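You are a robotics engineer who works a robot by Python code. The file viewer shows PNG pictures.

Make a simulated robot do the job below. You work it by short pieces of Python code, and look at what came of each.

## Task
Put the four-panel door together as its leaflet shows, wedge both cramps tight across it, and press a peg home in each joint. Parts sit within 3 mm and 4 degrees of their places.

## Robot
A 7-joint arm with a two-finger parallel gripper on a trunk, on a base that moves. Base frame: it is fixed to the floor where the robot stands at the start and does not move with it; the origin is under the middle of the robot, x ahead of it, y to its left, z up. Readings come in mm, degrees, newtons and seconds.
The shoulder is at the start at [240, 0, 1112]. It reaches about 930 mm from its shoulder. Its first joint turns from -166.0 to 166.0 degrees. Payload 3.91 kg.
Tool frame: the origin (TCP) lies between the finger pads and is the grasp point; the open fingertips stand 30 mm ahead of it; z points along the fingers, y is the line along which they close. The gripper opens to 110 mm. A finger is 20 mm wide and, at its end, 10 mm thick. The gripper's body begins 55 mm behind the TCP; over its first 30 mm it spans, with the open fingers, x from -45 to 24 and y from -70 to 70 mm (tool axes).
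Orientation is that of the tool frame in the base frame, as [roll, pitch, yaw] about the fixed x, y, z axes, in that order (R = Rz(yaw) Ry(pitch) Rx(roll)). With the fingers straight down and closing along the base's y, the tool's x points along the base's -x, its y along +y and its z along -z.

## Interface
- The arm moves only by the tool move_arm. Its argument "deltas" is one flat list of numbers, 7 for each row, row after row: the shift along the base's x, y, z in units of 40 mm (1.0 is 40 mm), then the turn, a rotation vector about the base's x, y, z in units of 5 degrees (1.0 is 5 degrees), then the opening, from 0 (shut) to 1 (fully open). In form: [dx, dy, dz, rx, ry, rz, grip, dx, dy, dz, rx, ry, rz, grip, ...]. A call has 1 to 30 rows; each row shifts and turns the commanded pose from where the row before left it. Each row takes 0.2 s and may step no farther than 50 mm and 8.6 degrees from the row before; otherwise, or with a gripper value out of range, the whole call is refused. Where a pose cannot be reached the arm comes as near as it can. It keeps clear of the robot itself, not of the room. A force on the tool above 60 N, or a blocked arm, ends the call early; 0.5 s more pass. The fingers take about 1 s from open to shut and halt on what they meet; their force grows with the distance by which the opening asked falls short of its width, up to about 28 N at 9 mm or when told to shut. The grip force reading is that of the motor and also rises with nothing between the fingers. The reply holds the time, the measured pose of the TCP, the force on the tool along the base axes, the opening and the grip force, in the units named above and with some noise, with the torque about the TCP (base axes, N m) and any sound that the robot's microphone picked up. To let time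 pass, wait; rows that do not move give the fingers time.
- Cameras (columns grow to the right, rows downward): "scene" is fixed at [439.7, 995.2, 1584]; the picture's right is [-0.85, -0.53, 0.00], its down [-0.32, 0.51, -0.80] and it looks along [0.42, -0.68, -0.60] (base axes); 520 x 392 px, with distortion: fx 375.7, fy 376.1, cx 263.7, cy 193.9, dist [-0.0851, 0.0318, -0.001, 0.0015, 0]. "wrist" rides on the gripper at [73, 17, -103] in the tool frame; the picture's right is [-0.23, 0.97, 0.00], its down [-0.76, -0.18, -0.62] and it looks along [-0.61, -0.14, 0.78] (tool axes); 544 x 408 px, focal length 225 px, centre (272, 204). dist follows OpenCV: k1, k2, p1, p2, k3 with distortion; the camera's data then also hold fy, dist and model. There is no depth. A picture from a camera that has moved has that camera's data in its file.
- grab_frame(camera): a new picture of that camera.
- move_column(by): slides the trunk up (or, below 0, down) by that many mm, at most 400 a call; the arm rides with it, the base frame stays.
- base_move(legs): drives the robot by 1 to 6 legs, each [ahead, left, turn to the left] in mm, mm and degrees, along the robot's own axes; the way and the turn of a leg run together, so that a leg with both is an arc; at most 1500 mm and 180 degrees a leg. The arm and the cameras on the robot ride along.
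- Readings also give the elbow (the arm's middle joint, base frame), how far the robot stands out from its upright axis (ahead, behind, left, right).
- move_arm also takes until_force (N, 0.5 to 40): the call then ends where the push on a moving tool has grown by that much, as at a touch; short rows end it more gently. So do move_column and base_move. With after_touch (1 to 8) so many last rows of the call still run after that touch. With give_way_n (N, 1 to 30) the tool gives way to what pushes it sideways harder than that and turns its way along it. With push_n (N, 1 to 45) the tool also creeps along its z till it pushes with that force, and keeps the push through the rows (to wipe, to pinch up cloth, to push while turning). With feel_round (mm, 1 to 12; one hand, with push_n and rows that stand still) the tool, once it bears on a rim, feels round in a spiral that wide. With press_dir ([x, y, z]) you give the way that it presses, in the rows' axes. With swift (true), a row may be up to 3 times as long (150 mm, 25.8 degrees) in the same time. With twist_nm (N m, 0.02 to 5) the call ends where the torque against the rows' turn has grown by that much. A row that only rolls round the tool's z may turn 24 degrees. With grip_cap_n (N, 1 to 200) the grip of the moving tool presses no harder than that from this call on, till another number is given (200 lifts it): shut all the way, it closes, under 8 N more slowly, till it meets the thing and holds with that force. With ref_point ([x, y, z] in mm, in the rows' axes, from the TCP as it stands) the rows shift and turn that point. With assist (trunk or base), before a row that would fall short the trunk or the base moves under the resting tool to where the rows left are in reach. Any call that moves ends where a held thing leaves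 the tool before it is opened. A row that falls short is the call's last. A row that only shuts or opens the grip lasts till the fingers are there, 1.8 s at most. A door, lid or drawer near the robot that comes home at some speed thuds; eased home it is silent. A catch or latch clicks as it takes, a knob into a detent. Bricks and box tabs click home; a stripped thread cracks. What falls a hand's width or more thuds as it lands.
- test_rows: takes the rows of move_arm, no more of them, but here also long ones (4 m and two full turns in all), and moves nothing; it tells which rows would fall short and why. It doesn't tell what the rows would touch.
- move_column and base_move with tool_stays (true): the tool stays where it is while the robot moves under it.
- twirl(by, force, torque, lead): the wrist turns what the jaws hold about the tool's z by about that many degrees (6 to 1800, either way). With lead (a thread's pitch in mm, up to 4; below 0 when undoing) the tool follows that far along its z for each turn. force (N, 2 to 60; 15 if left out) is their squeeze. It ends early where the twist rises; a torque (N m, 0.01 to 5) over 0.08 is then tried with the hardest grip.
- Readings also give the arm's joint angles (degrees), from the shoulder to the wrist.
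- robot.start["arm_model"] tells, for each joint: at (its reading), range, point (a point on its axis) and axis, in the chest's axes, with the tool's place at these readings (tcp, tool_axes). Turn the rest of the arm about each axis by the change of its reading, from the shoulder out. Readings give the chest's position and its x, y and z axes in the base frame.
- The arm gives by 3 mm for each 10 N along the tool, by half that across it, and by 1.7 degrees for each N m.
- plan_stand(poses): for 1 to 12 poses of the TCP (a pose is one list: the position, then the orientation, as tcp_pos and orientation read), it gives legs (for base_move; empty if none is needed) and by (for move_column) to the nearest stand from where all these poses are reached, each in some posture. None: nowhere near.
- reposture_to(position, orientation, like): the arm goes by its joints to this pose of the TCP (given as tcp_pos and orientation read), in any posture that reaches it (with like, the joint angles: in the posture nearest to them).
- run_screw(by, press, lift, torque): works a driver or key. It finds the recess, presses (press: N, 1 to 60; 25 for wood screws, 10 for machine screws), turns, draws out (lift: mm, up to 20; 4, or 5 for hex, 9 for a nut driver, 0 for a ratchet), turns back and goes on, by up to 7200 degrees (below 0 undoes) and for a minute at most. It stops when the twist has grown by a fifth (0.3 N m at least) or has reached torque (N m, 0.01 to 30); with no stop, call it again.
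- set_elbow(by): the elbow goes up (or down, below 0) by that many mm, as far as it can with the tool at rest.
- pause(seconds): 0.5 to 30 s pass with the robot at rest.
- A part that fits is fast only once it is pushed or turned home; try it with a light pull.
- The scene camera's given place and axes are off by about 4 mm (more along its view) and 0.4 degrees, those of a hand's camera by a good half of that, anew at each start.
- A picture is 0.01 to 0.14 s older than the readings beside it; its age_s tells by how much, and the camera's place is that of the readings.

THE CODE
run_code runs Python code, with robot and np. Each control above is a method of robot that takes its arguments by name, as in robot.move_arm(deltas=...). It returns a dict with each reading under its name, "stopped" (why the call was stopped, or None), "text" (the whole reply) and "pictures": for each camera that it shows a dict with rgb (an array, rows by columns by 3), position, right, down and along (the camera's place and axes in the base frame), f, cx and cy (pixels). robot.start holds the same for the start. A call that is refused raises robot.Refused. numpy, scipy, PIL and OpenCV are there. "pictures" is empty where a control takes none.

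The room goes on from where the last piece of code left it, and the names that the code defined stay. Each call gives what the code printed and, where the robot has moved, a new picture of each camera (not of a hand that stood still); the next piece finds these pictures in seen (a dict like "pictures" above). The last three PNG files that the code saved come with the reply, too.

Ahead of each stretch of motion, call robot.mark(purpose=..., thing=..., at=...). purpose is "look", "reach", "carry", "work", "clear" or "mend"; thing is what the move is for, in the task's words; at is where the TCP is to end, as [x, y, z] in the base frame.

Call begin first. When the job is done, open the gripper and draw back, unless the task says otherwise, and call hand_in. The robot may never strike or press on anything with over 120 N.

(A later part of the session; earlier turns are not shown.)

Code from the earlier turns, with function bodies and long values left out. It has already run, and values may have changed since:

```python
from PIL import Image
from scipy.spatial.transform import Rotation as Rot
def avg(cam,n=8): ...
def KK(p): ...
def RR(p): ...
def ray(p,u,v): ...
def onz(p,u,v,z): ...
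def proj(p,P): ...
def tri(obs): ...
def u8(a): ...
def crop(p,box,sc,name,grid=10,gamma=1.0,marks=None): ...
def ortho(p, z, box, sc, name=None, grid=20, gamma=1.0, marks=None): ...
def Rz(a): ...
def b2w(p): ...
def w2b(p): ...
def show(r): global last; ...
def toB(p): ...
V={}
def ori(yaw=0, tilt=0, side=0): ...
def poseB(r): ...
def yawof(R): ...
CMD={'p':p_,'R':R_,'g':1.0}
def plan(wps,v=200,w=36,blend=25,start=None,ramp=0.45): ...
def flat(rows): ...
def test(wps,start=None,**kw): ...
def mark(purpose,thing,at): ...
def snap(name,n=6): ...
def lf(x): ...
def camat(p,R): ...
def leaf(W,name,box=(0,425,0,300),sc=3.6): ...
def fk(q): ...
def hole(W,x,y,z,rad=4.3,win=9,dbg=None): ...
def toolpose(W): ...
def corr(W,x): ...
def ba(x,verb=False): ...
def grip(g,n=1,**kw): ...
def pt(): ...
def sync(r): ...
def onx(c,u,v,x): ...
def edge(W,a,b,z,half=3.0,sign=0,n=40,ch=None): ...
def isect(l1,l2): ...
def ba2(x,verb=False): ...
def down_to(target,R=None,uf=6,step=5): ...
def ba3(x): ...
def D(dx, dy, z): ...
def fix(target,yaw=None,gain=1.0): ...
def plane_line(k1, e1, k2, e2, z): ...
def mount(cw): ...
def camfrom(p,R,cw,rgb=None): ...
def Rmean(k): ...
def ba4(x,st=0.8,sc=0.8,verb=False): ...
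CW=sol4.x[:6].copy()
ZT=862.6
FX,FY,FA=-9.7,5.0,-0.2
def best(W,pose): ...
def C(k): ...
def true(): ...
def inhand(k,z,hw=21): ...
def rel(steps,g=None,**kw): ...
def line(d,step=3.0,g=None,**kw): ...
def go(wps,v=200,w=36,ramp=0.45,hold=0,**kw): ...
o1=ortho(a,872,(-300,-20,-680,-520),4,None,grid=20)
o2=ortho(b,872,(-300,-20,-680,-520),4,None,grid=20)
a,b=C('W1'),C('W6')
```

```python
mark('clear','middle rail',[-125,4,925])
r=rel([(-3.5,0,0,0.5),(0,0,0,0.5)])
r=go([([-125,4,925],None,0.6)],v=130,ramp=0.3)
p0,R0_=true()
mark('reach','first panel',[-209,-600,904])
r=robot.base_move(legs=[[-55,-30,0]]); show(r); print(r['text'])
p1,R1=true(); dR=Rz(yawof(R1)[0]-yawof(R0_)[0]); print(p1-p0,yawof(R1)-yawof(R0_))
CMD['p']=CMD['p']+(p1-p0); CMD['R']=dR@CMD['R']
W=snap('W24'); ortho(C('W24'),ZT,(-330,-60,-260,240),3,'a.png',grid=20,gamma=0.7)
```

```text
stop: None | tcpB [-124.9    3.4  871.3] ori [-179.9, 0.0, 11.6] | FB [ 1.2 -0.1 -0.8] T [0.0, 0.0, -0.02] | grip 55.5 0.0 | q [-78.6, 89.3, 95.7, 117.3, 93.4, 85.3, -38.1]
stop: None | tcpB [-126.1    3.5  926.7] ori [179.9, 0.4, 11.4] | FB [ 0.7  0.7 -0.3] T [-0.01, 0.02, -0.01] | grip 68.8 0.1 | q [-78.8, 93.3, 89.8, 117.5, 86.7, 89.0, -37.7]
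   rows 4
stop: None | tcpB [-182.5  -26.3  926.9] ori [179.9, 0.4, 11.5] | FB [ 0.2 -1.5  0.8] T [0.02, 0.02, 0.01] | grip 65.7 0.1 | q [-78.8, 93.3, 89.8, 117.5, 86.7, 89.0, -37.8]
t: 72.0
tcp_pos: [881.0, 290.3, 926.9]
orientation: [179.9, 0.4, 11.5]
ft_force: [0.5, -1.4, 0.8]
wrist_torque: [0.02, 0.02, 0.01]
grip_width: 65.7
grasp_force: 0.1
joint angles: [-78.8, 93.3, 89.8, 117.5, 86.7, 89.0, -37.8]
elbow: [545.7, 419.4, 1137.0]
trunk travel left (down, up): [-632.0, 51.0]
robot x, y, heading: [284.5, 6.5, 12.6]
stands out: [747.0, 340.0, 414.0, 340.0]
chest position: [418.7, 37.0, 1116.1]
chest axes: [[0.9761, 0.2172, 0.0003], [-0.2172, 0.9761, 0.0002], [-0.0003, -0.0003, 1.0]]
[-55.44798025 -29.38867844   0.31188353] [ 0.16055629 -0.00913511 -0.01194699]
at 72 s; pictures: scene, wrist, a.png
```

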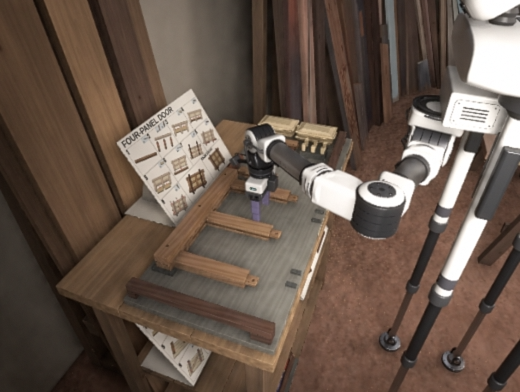

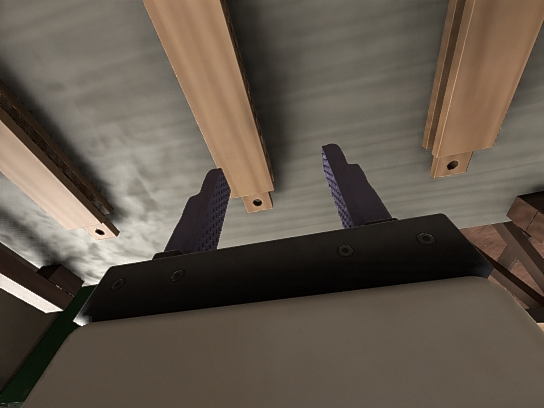

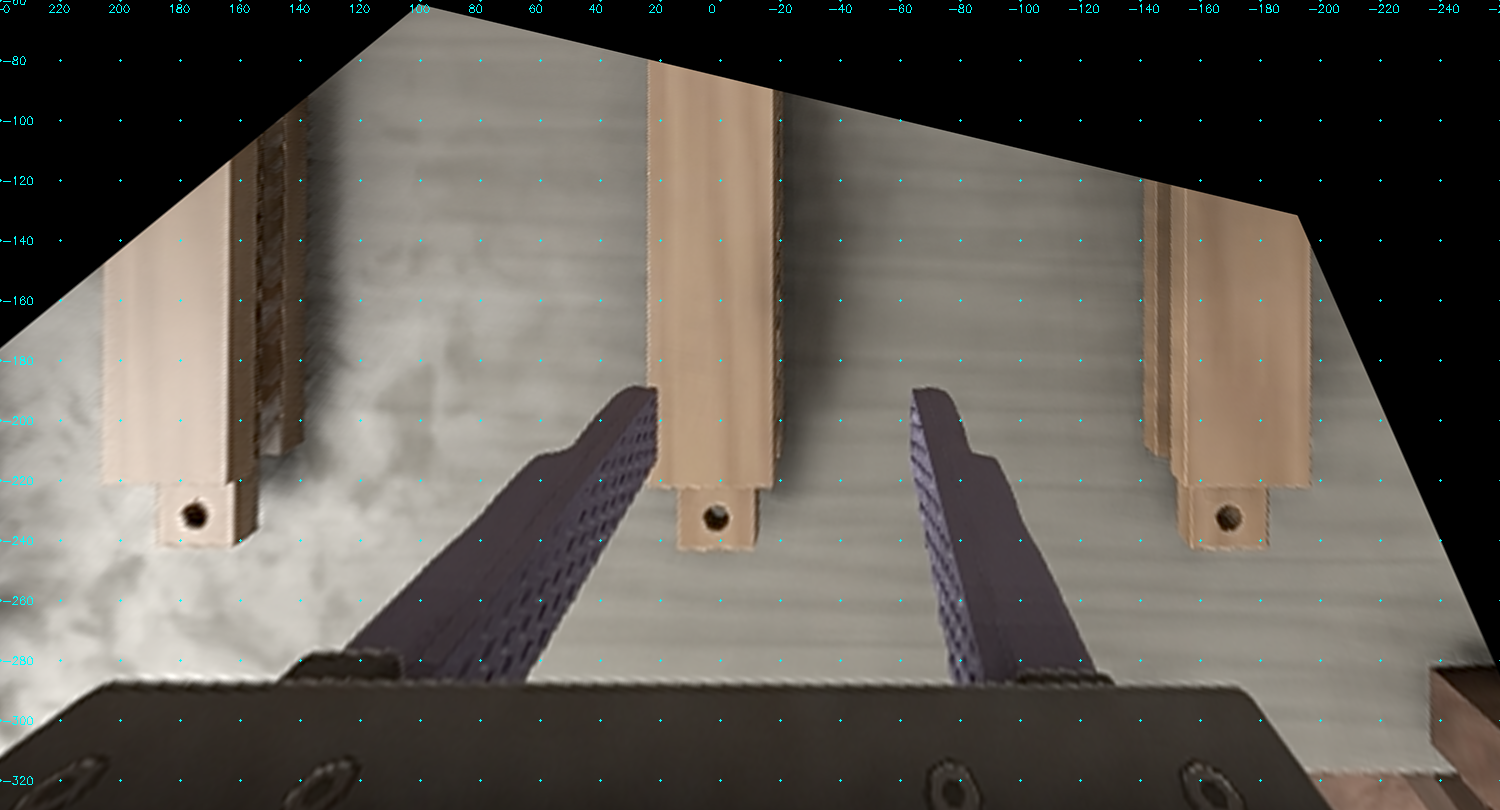

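```python
r=go([([-200,-350,955],ori(180),0.9),([-209,-580,950],None,1),([-209,-600,934],None,1,130)],v=230); pt()
W=snap('W25'); ortho(C('W25'),886,(-320,-100,-700,-500),6,'a.png',grid=10,gamma=0.9)
```

```text
stop: None | tcpB [-207.8 -600.7  933.4] ori [-180.0, 0.5, 11.8] | FB [ 0.5  0.3 -0.1] T [-0.02, 0.01, 0.02] | grip 107.9 0.1 | q [5.0, 95.9, 92.9, 87.3, 83.4, 87.4, -91.3]
   rows 16
   true [-208.8  -600.79  933.08] [179.8   -0.48   0.08] cmd [-209. -600.  934.] [180.   0.   0.]
at 76 s; pictures: scene, wrist, a.png
```

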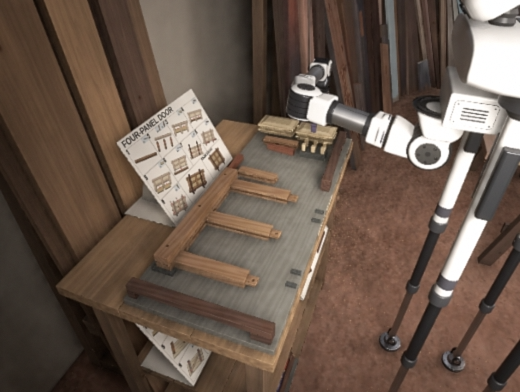

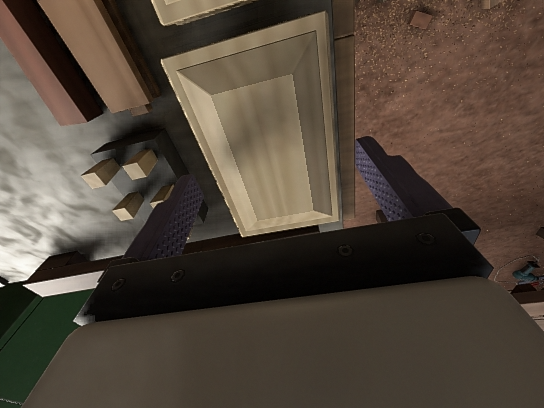

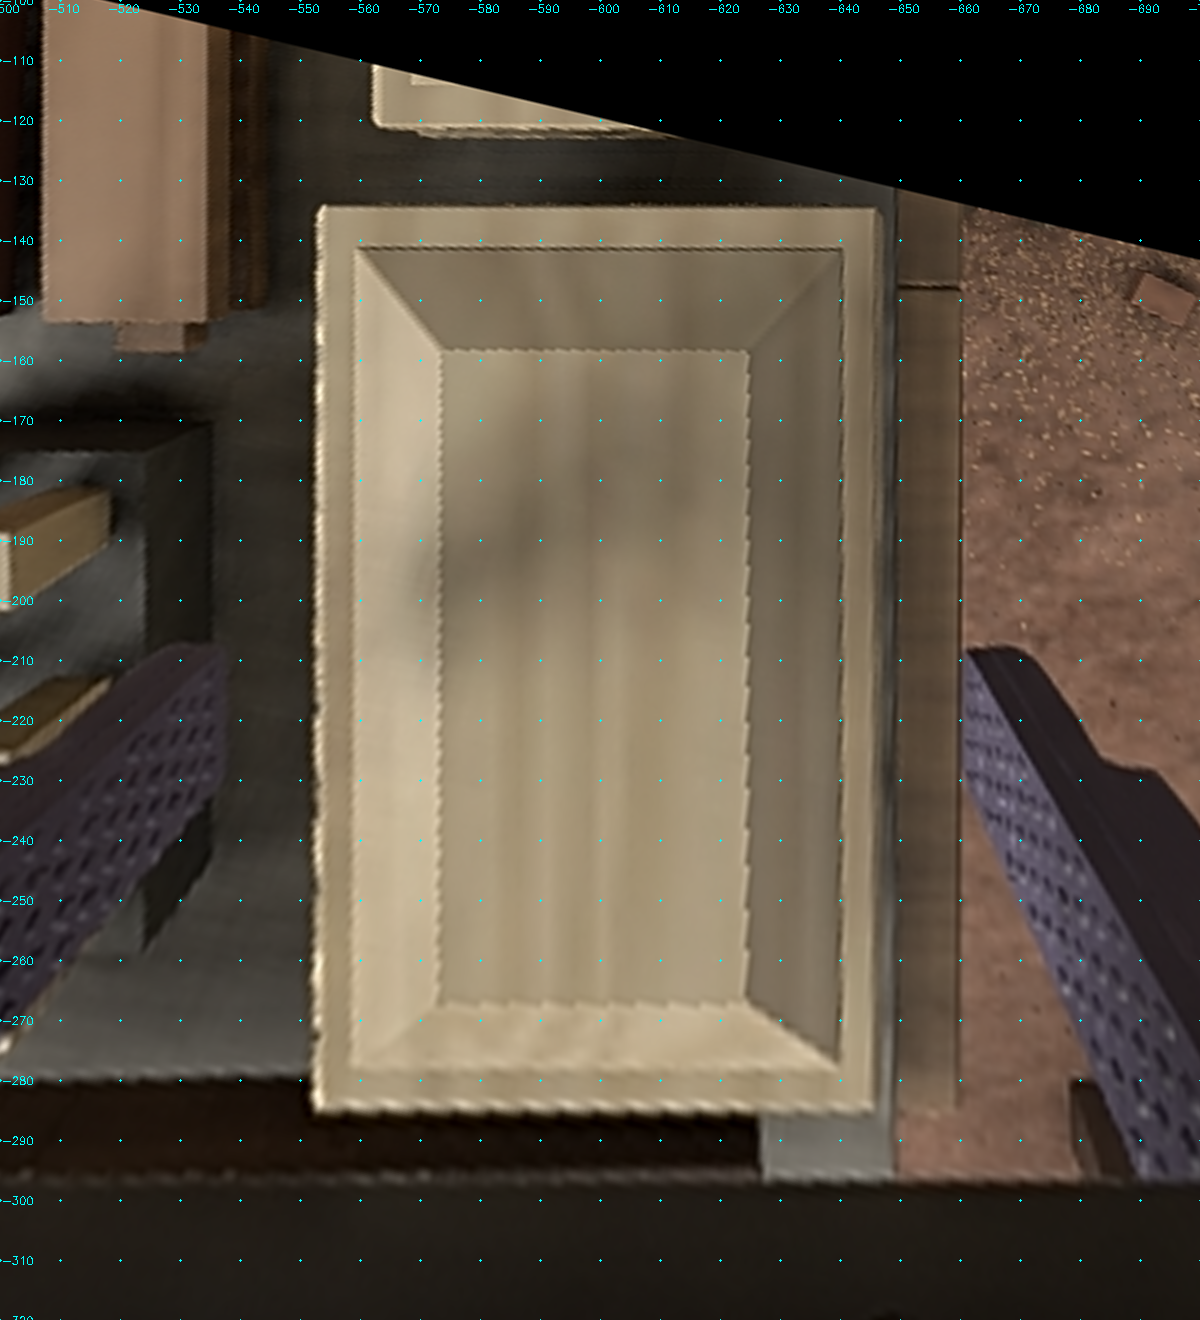

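```python
def rect(c,z,x0,x1,y0,y1,ang=0,half=2.5,xs=None,ys=None):
    # x0>x1, y0>y1
    xs=xs or (x0-8,x1+8); ys=ys or (y0-8,y1+8)
    f=edge(c,(x0,ys[0]),(x0,ys[1]),z,half); n=edge(c,(x1,ys[0]),(x1,ys[1]),z,half)
    l=edge(c,(xs[0],y0),(xs[1],y0),z,half); r_=edge(c,(xs[0],y1),(xs[1],y1),z,half)
    Cn=np.array([isect(f,l),isect(f,r_),isect(n,r_),isect(n,l)]); ctr=Cn.mean(0)
    u=(Cn[0]+Cn[1]-Cn[2]-Cn[3])/2; v=(Cn[0]+Cn[3]-Cn[1]-Cn[2])/2
    print('centre',ctr.round(2),'size',round(np.linalg.norm(u),2),round(np.linalg.norm(v),2),'ang',round(np.degrees(np.arctan2(u[1],u[0])),2),round(np.degrees(np.arctan2(-v[0],v[1])),2),'res',np.round([f[2],n[2],l[2],r_[2]],2))
    return ctr,u,v
ctr,u,v=rect(C('W25'),886,-134.3,-285.3,-552.7,-646.3,half=1.5)
r=down_to([ctr[0],ctr[1],904.5]); pt()
if not r['stopped']:
    r=grip(0.0); pg,Rg=pt(); W=snap('W26'); ortho(C('W26'),886,(-320,-100,-700,-500),6,'a.png',grid=10,gamma=0.9)
```

```text
centre [-209.82 -598.92] size 150.65 92.87 ang -0.16 -0.07 res [0.02 0.03 0.05 0.06]
   d [ -1.01   1.87 -28.58]
stop: None | tcpB [-209.9 -596.4  906.7] ori [179.9, 0.5, 11.8] | FB [ 0.  -1.3  0.7] T [-0.02, -0.02, 0.02] | grip 107.9 0.0 | q [4.4, 94.1, 94.8, 88.6, 85.3, 85.2, -92.0]
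   true [-210.69 -596.59  906.31] [179.85  -0.44   0.14] cmd [-210.01 -598.13  905.42] [180.   0.   0.]
stop: None | tcpB [-209.8 -596.4  906.5] ori [179.9, 0.5, 11.8] | FB [-0.2  0.4  0.2] T [-0.02, 0.03, -0.01] | grip 94.6 27.6 | q [4.4, 94.1, 94.8, 88.6, 85.3, 85.2, -91.9]
   true [-210.59 -596.61  906.16] [179.85  -0.44   0.15] cmd [-210.01 -598.13  905.42] [180.   0.   0.]
at 78 s; pictures: scene, wrist, a.png
```

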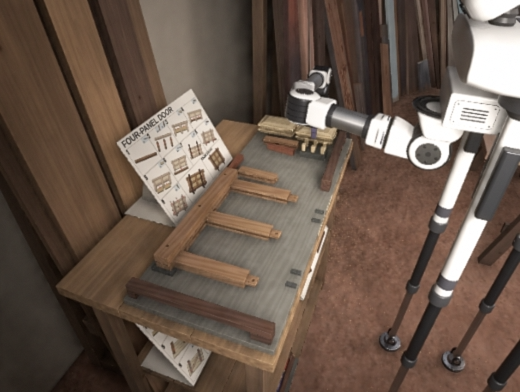

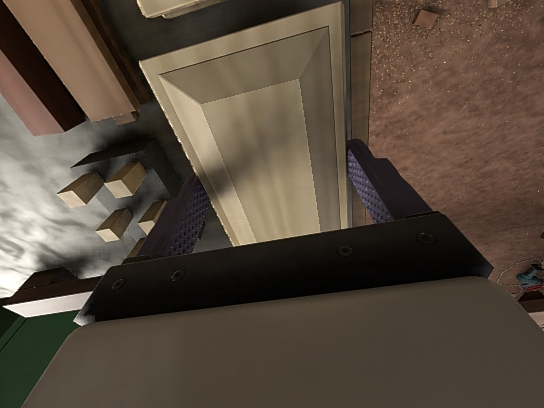

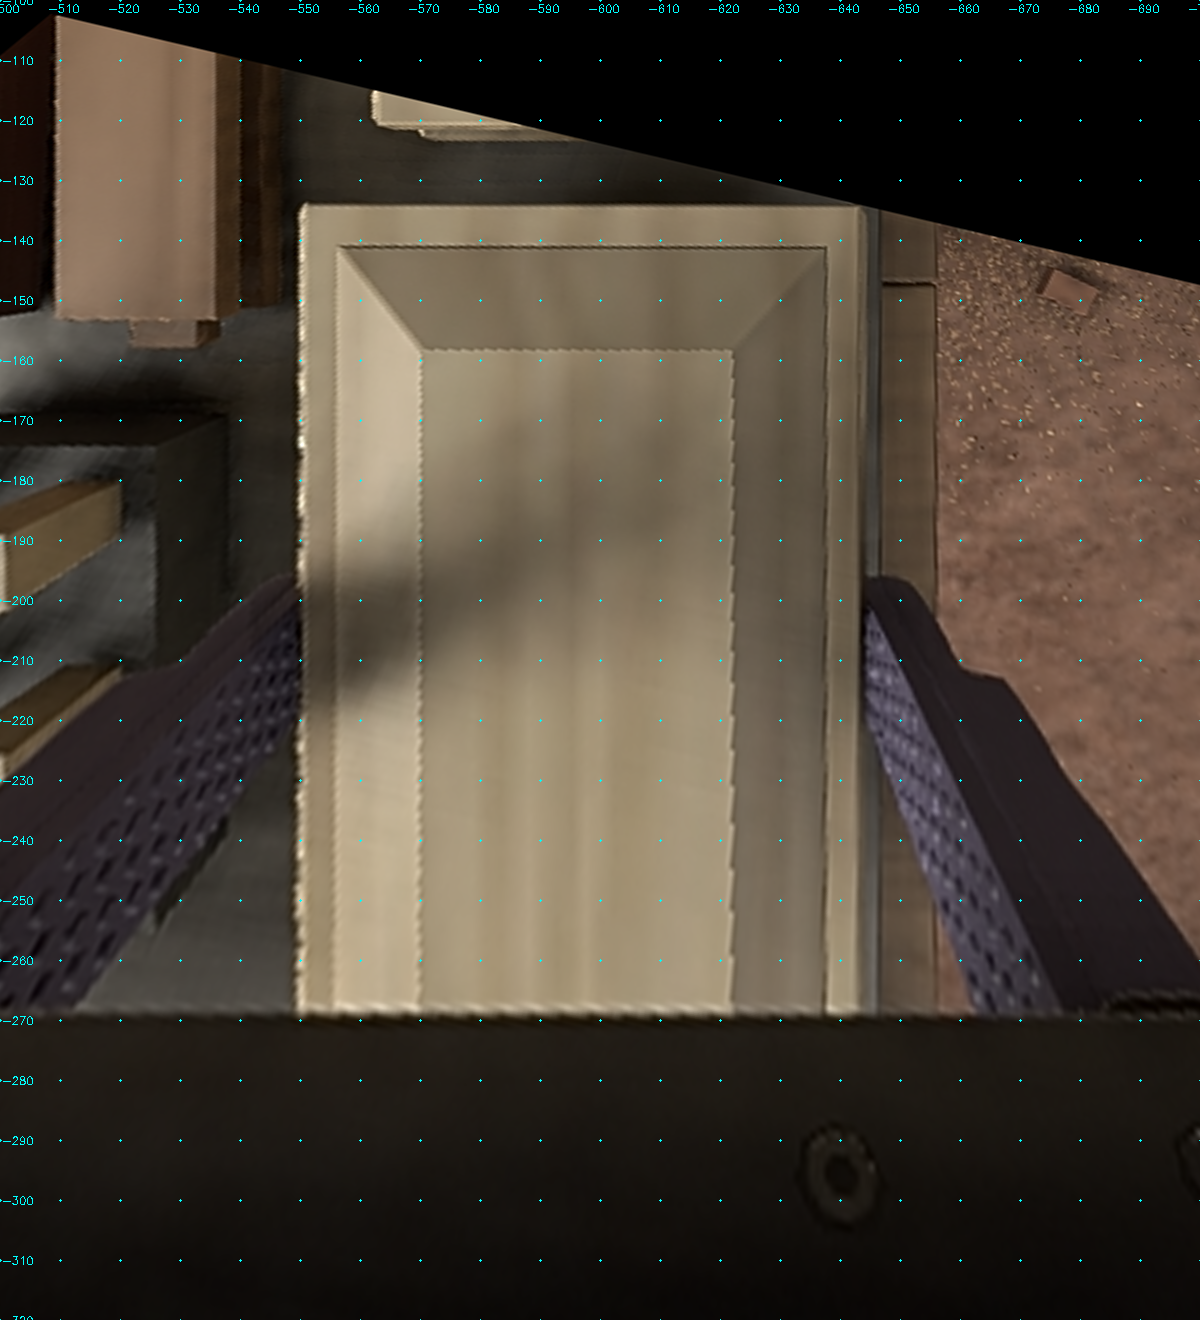

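```python
def toolcam(k):
    tc=dict(mount(CW)); tc['rgb']=V[k]['rgb']; tc['cx']=271.5; tc['cy']=203.5; return tc
tc=toolcam('W26'); zt_=20.2
print('end',edge(tc,(76,-40),(76,40),zt_),'\nside-',edge(tc,(70,-46.5),(20,-46.5),zt_,half=1.5),'\nside+',edge(tc,(70,47),(20,47),zt_,half=1.5))
ortho(C('W24'),854.6,(-260,-210,-200,205),4,'a.png',grid=10,gamma=0.8)
o=[ortho(C('W24'),854.6,(-260,-210,y-25,y+25),10,None,grid=5,gamma=0.8) for y in (185,3,-176)]
o2=[ortho(C('W8'),854.6,(-75,-25,-415,-365),10,None,grid=5,gamma=0.7),ortho(C('W13'),854.6,(-80,-30,245,295),10,None,grid=5,gamma=0.7),ortho(C('W7'),854.6,(-75,-25,-333,-283),10,None,grid=5,gamma=0.7)]
Image.fromarray(np.vstack([np.hstack(o),np.hstack(o2)])).save('a.png')
```

```text
end (array([ 76.49762251, -40.        ]), array([76.59331628, 40.        ]), 0.030370508639070815) 
side- (array([ 70.        , -47.46763442]), array([ 20.        , -47.02394089]), 0.05506225291250255) 
side+ (array([70.        , 47.94083783]), array([20.        , 46.02680985]), 0.43191769576136135)
at 78 s; pictures: a.png
```

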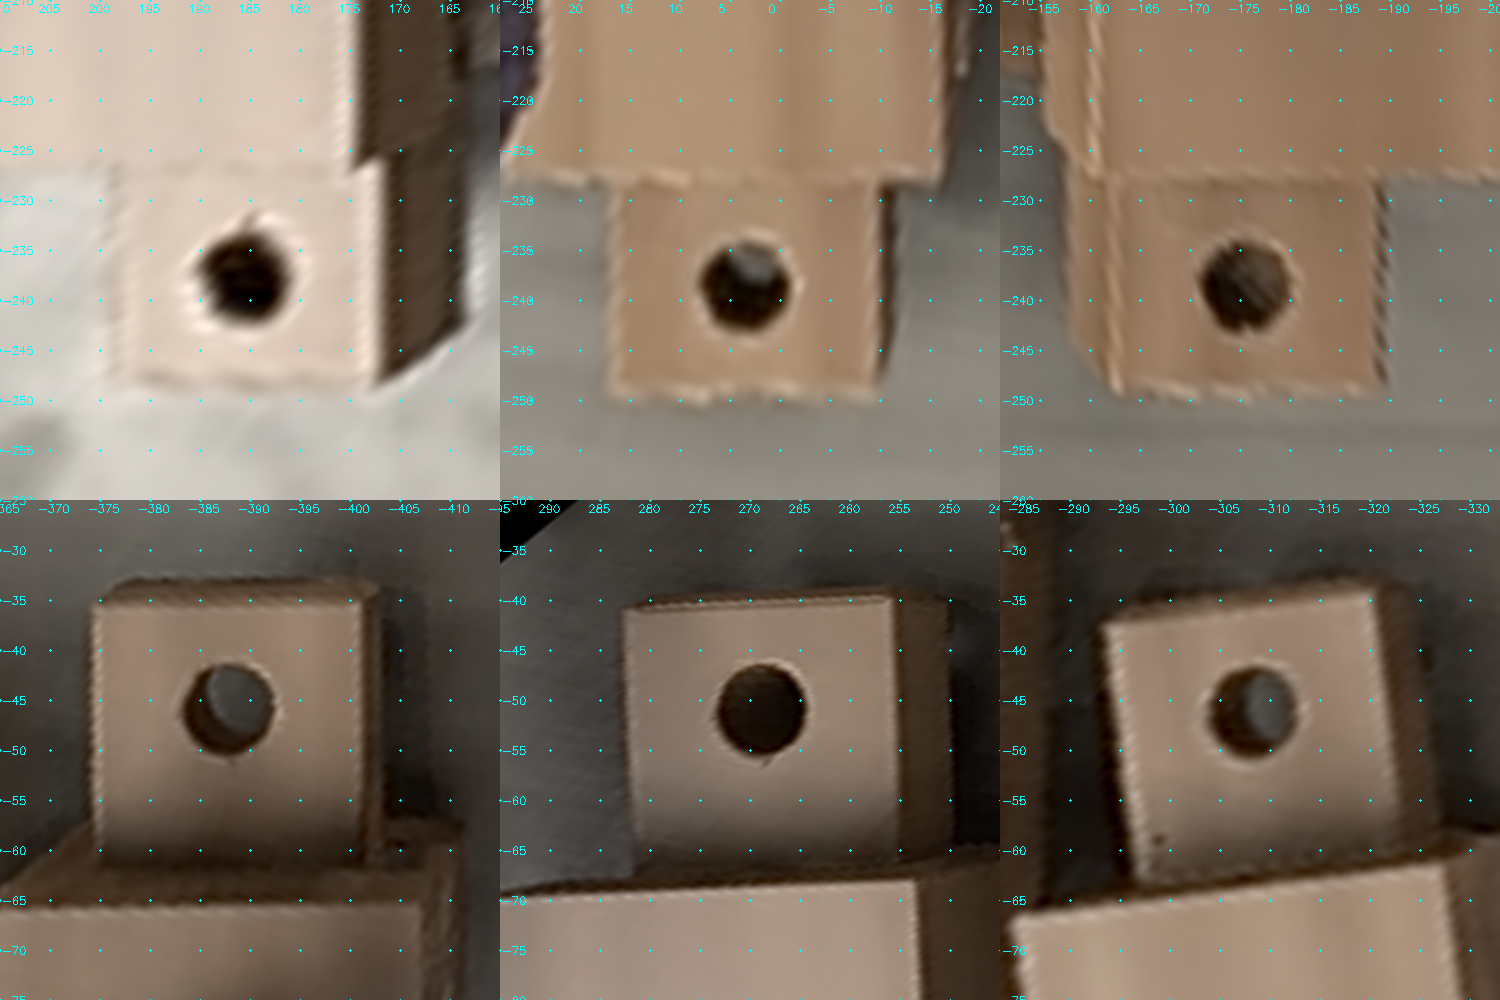

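```python
def Rx(a): return Rot.from_euler('x',a,degrees=True).as_matrix()
def Ry(a): return Rot.from_euler('y',a,degrees=True).as_matrix()
FY=4.4
PC=np.array([1.0,0,24.0])  # panel's centre in the tool frame
def ppose(x,y,z,roll=0,yaw=None,pc=None):
    R=Rx(roll)@ori(90+FA if yaw is None else yaw); return np.array([x,y,z])-R@(PC if pc is None else pc),R
mark('carry','first panel',[-274,-85,875])
pA,RA=ppose(-274,-88.2,868,-3)
wp=[([-210,-598,942],None,0,110),([-215,-540,952],ori(172),0),(pA+[0,-60,45],Rz(5)@RA,0),(pA+[0,-3,20],RA,0,150),(pA,None,0,90)]
t=test(wp,v=210,w=38)
if 'every row' in t['text']:
    r=go(wp,v=210,w=38); pt(); W=snap('W27')
    ortho(C('W27'),854.6,(-350,-170,-220,20),6,'a.png',grid=10,gamma=0.8)
```

```text
19 rows: every row is in reach
stop: None | tcpB [-275.8  -84.1  890.3] ori [180.0, -2.7, -78.2] | FB [ 0.5  0.4 -1.9] T [0.05, 0.01, 0.0] | grip 94.6 27.7 | q [-86.4, 87.7, 92.4, 137.2, 91.6, 88.0, 39.9]
   rows 19
   true [-275.73  -84.59  890.41] [89.77  2.71  0.05] cmd [-274.    -85.95  891.91] [89.8   3.   -0.01]
at 83 s; pictures: scene, wrist, a.png
```

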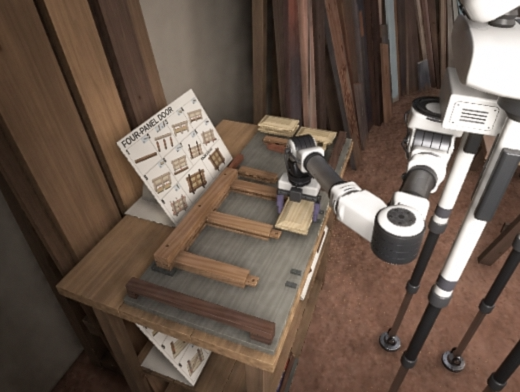

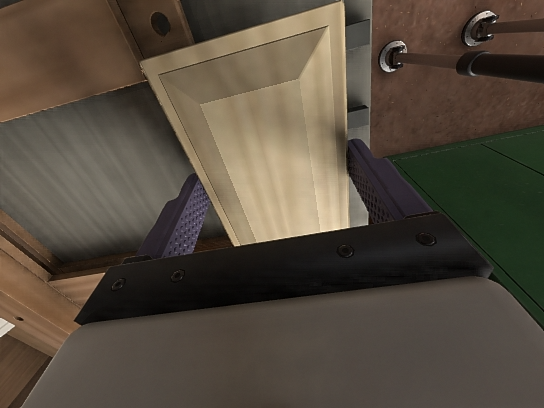

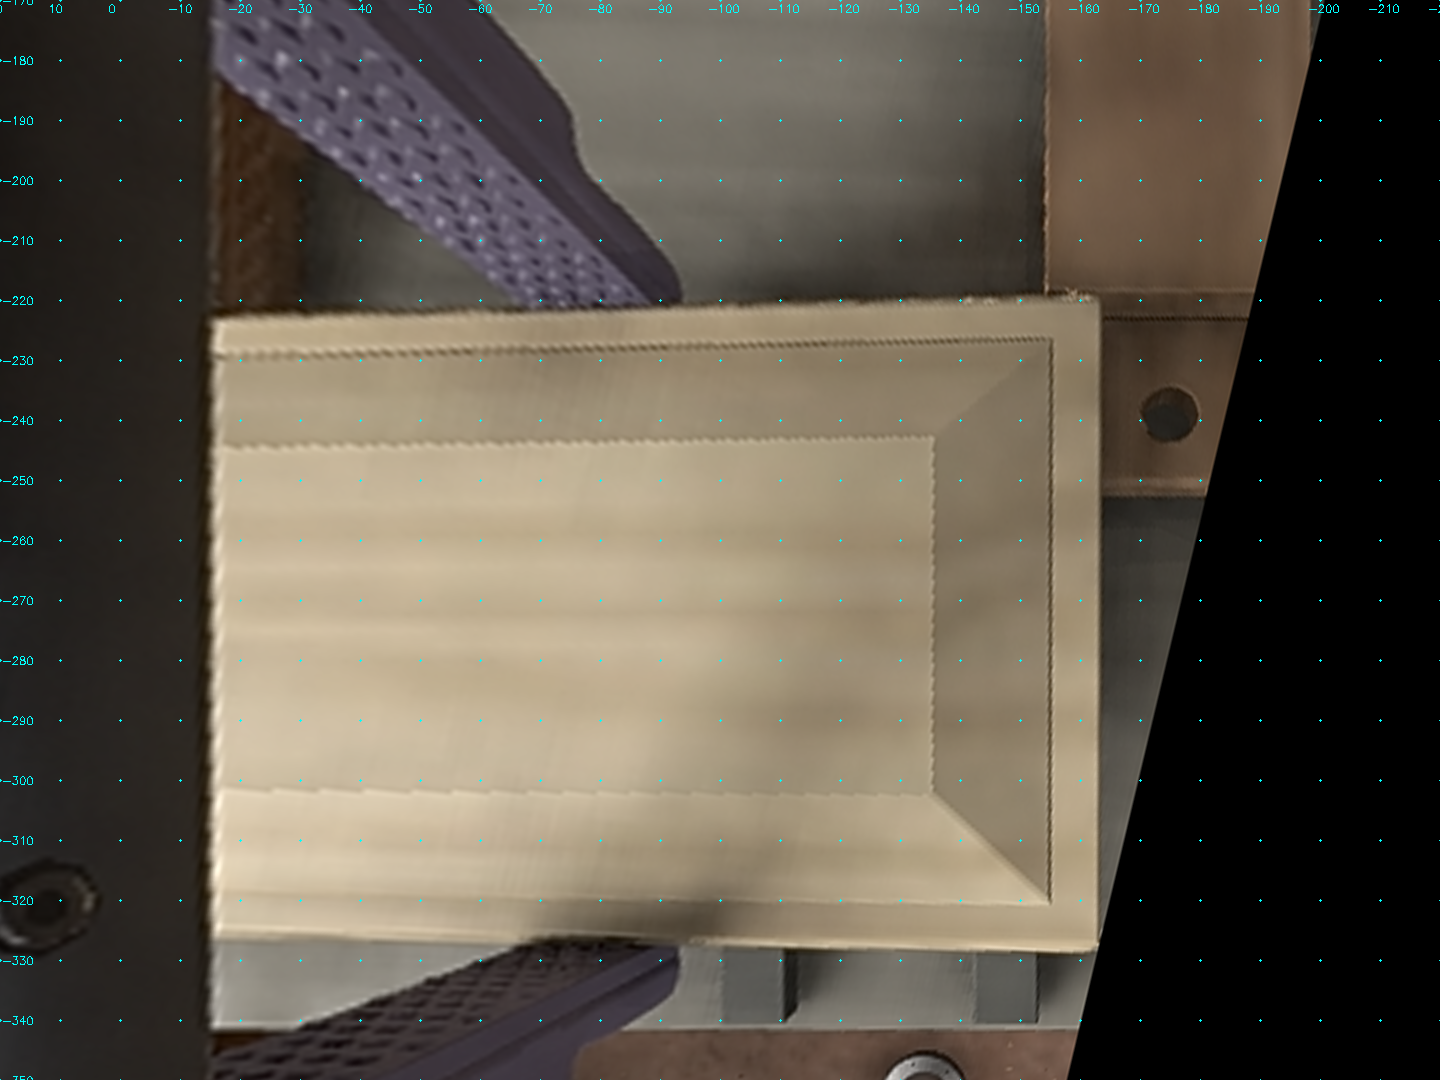

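```python
def pcur(pc=None):
    p,R=true(); return p+R@(PC if pc is None else pc)
def pcmd(pc=None): return CMD['p']+CMD['R']@(PC if pc is None else pc)
e=pcur()-pcmd(); print(pcur(),e)
wp=[(*ppose(*(np.array([-274.3,-87.5,856.4])-e),-3),0,22),(*ppose(*(np.array([-274.3,-84.3,856.2])-e),-3),0,10),(*ppose(*(np.array([-274.3,-84.4,851.0])-e),0.2),0,12)]
r=go(wp,w=8,ramp=0.2,until_force=5); pt(); print(pcur()); W=snap('W28')
ortho(C('W28'),854.6,(-350,-170,-220,20),6,'a.png',grid=10,gamma=0.8)
```

```text
[-275.76511599  -86.7242432   866.48746506] [-1.76511599  1.4757568  -1.51253494]
stop: None | tcpB [-273.1  -83.9  879.6] ori [-179.9, 0.5, -78.1] | FB [ 0.1  0.8 -1.2] T [0.03, 0.01, 0.02] | grip 94.6 28.0 | q [-84.6, 87.3, 95.1, 137.4, 96.0, 88.9, 37.6]
   rows 8
   true [-273.82  -83.79  878.8 ] [89.96 -0.48 -0.06] cmd [-272.53  -84.96  876.52] [89.8 -0.2  0. ]
[-273.8003159   -84.58919999  854.79204412]
at 84 s; pictures: scene, wrist, a.png
```

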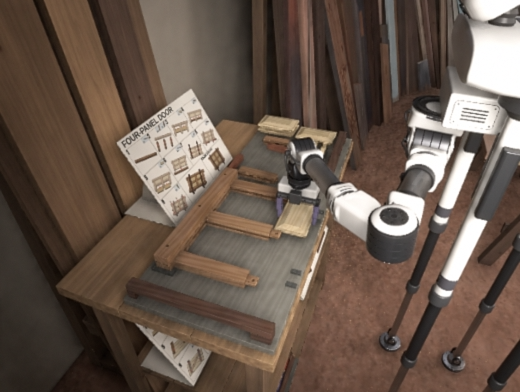

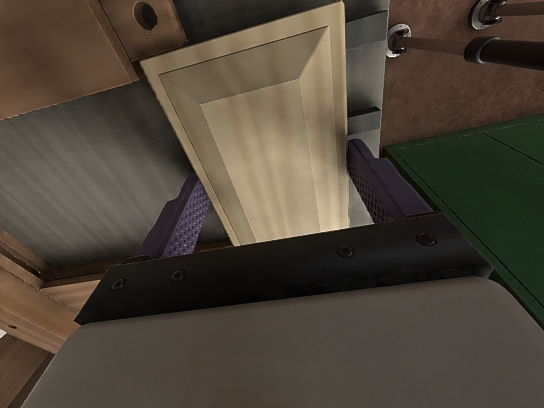

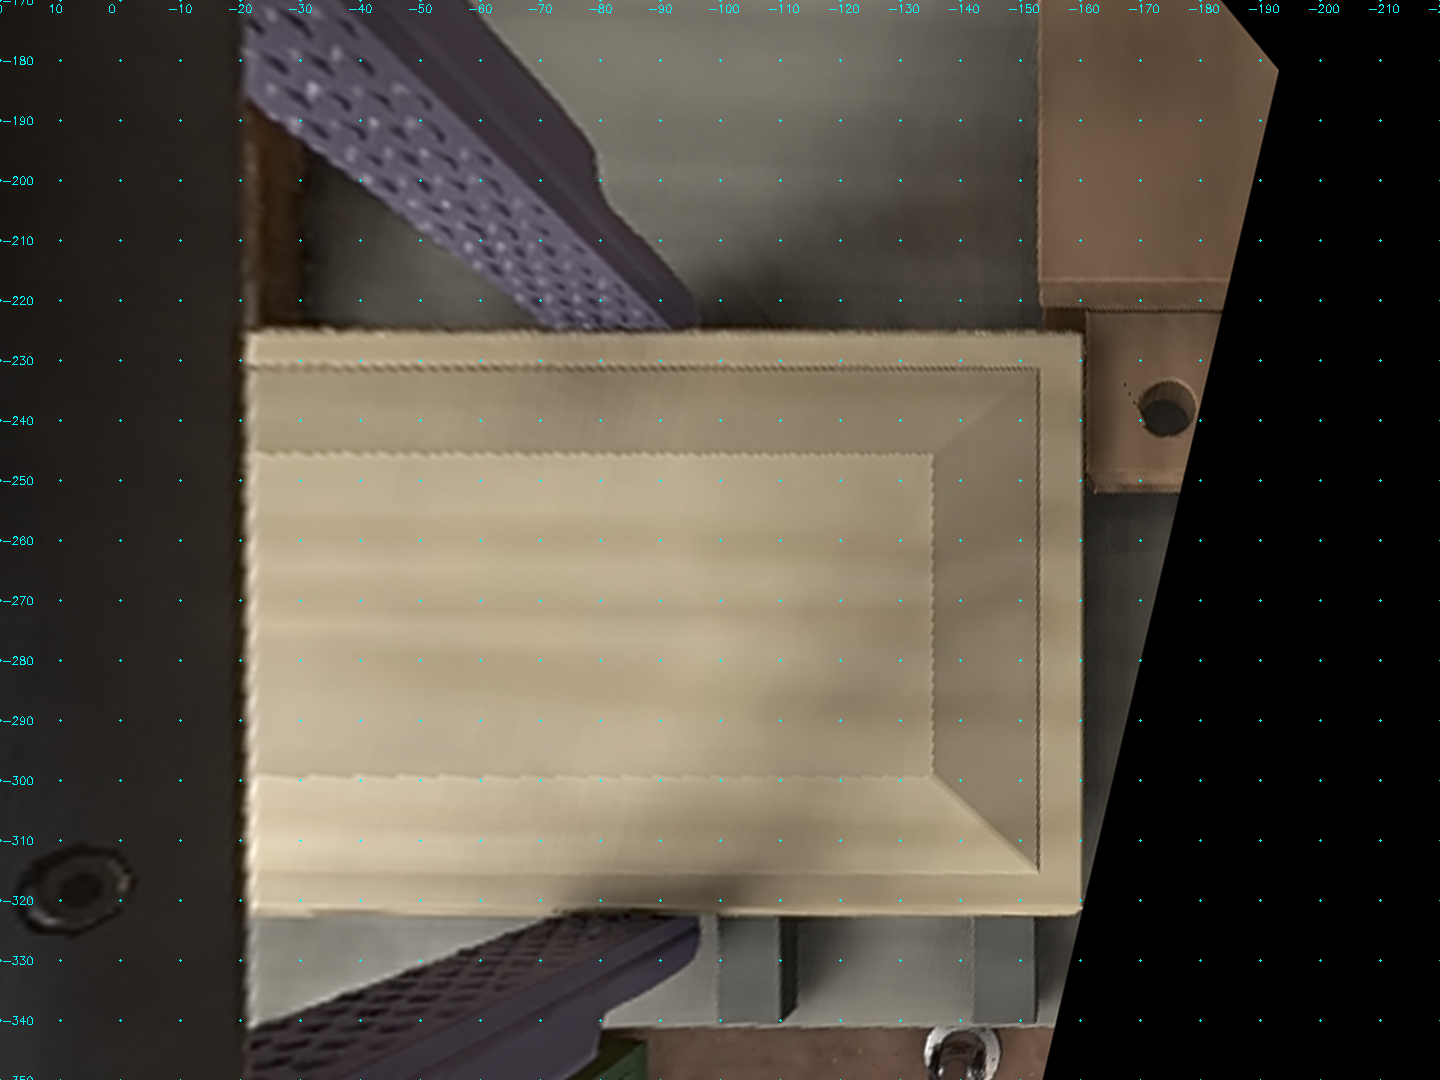

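```python
r=line([0,0.2,-7],step=1.8,until_force=2.5); pt(); print(pcur()); W=snap('W29')
ortho(C('W29'),854.6,(-350,-170,-220,20),6,'a.png',grid=10,gamma=0.8)
```

```text
stop: stopped in row 4: the force on the tool changed by as much as was asked; the commanded pose now lies on the row's line, as far along as the tool got | tcpB [-272.8  -83.8  873.4] ori [-180.0, 0.5, -78.1] | FB [ 0.8 -0.1  1.2] T [0.03, 0.06, 0.03] | grip 94.6 28.0 | q [-84.6, 87.1, 95.7, 137.2, 96.5, 88.6, 37.8]
   true [-272.96  -83.64  873.51] [89.86 -0.41  0.01] cmd [-272.53  -84.87  873.47] [89.8 -0.2  0. ]
[-272.96747787  -84.46662804  849.50246458]
at 86 s; pictures: scene, wrist, a.png
```

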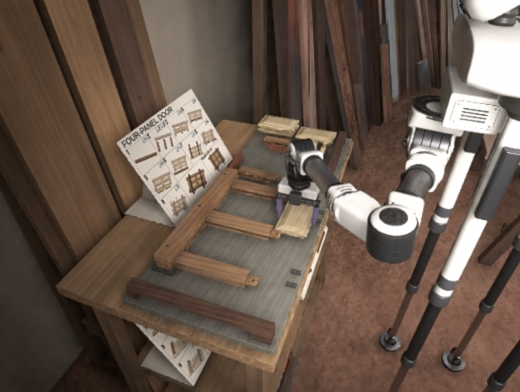

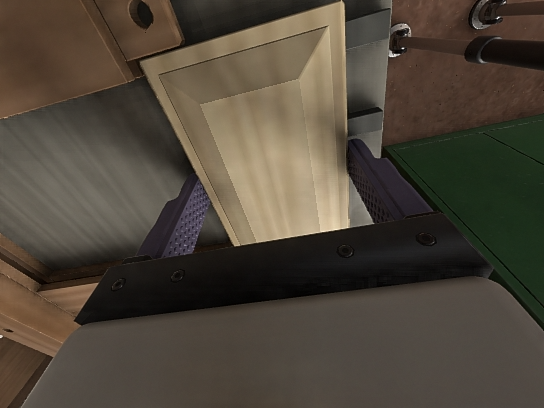

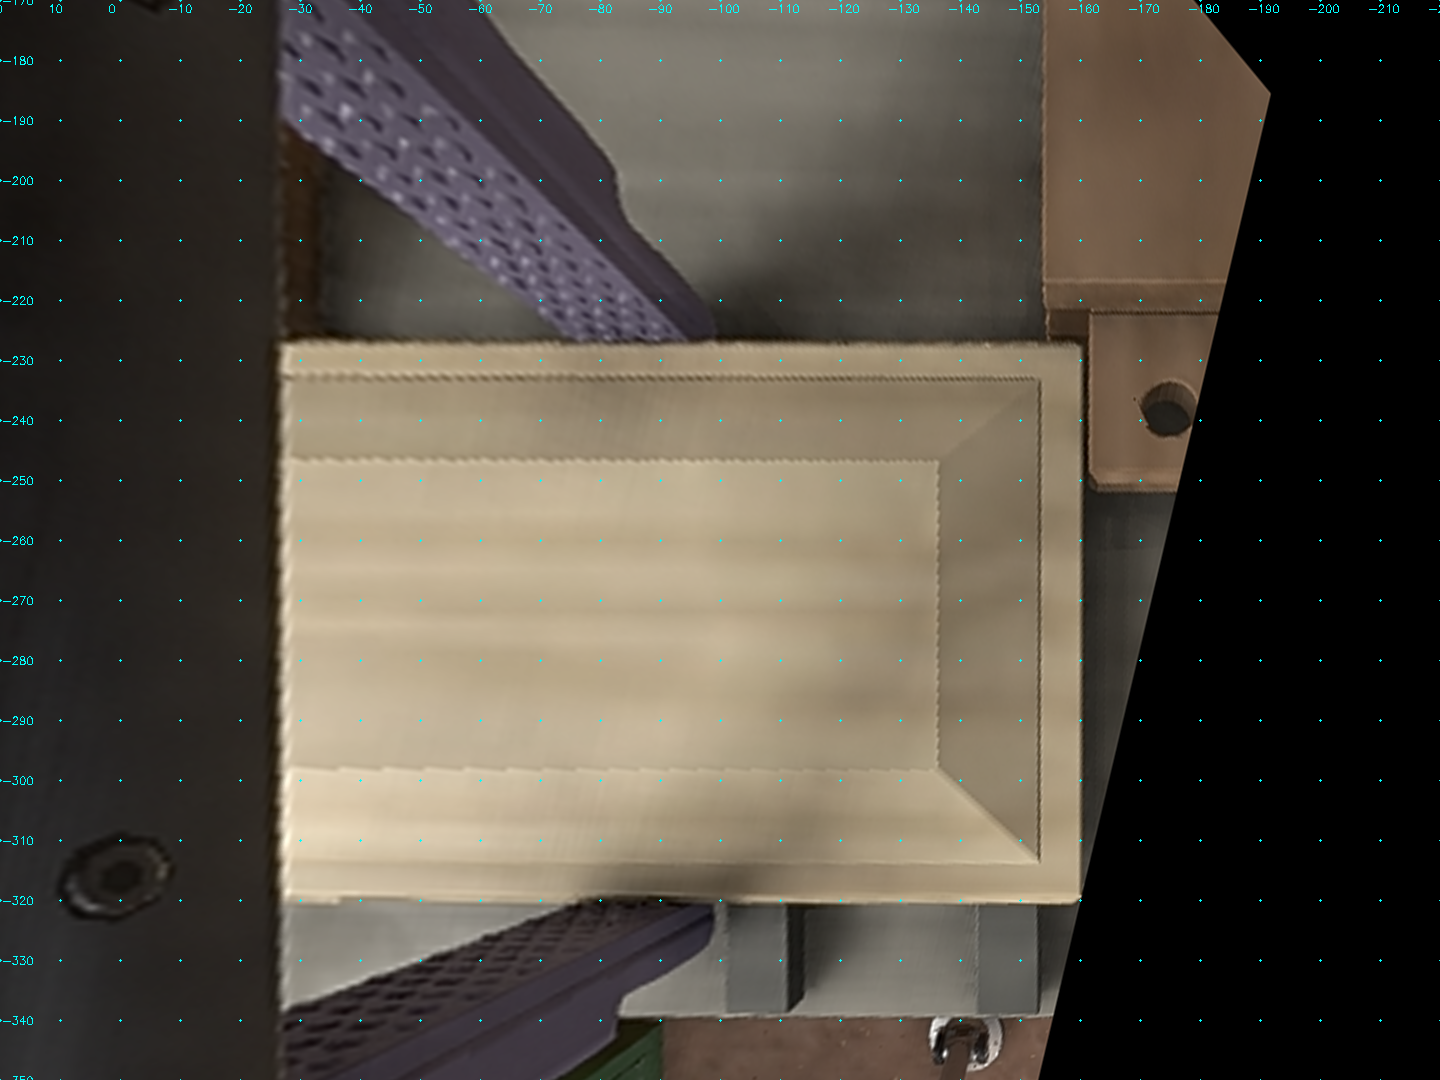

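```python
mark('work','first panel',[-95,-84.5,874])
r=rel([(2,0,0.5)]+[(4,0,0)]*5,until_force=7); pt()
if not r['stopped'] and np.linalg.norm(r['ft_force'])<6:
    p=pcur(); r=go([(CMD['p']+[-94.5-p[0],-85.3-p[1],0],None,None)],v=90,ramp=0.4); pt(); print(pcur())
W=snap('W30'); ortho(C('W30'),854.6,(-200,10,-220,20),6,'a.png',grid=10,gamma=0.8)
```

```text
stop: stopped in row 6: the force on the tool changed by as much as was asked; the commanded pose now lies on the row's line, as far along as the tool got | tcpB [-261.7  -83.4  875.2] ori [179.8, 0.6, -77.7] | FB [-1.7  0.2 -2. ] T [-0.03, 0.11, 0.12] | grip 94.6 28.1 | q [-82.8, 87.4, 95.4, 135.1, 95.9, 88.7, 37.7]
   true [-262.15  -83.88  875.12] [90.32 -0.6   0.3 ] cmd [-262.15  -84.87  873.97] [89.8 -0.2  0. ]
at 87 s; pictures: scene, wrist, a.png
```

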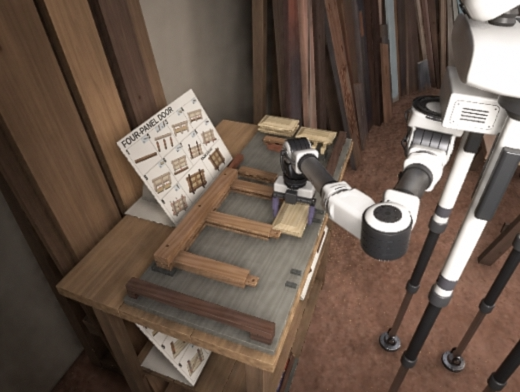

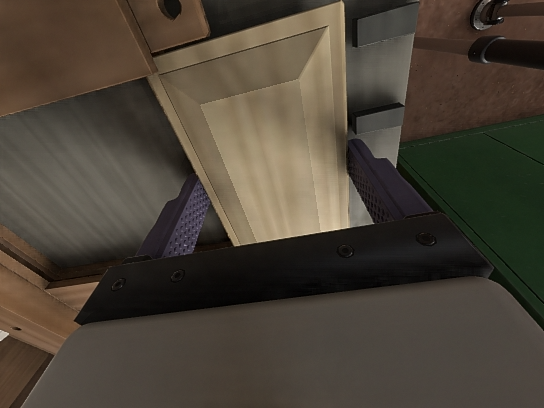

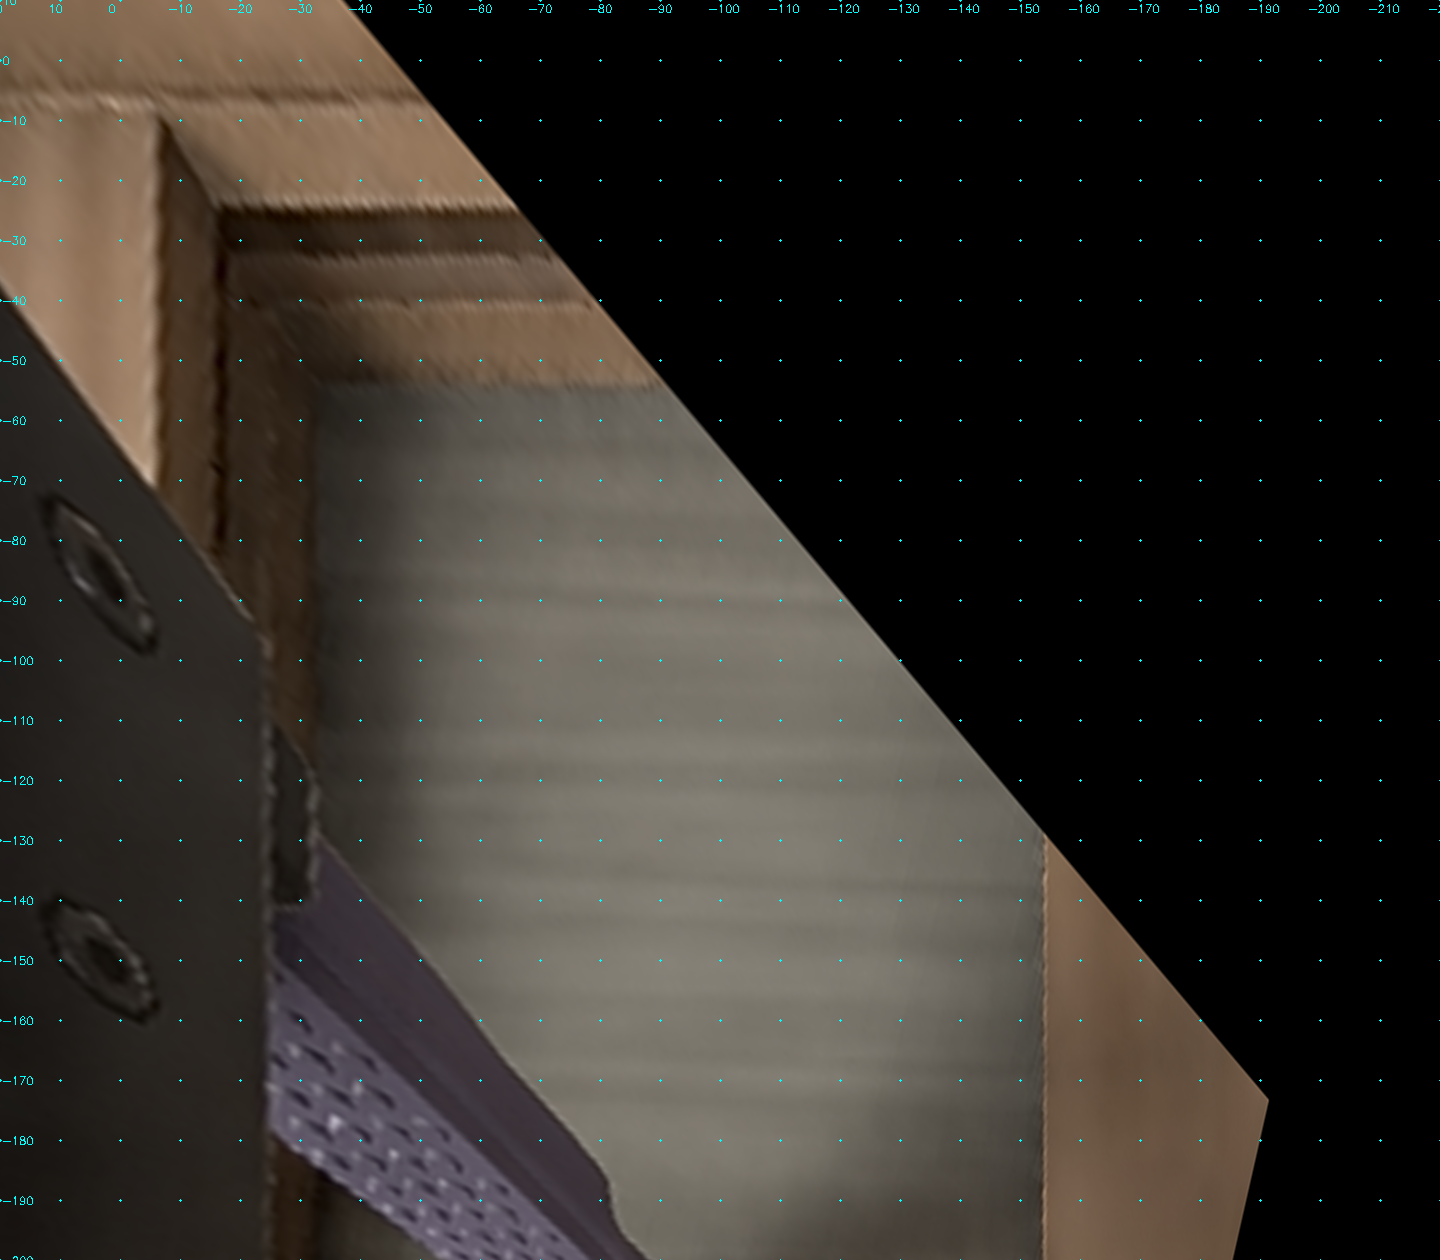

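```python
ortho(C('W30'),854.6,(-330,-190,-190,-20),9,'a.png',grid=10,gamma=0.8)
c=C('W25')
rect(c,887,-141.2,-277.8,-559,-640.2,half=1.2)
for k in ('W29','W30'):
    c=C(k); print(k,'mid rail top edge',np.round(edge(c,(-40,-17.2),(-75,-17.2),ZT,half=3)[:2],2).tolist() if k=='W30' else '', 'right rail',np.round(edge(c,(-150,-154),(-210,-154),ZT,half=2)[:2],2).tolist(), c['position'].round(1))
```

```text
centre [-209.12 -599.73] size 136.2 81.03 ang -0.18 -0.12 res [0.03 0.06 0.04 0.03]
W29 mid rail top edge  right rail [[-150.0, -154.22], [-210.0, -154.06]] [-290.2 -160.1  977. ]
W30 mid rail top edge [[-40.0, -16.04], [-75.0, -15.95]] right rail [[-150.0, -154.33], [-210.0, -154.2]] [-278.2 -160.8  978.5]
at 87 s; pictures: a.png
```

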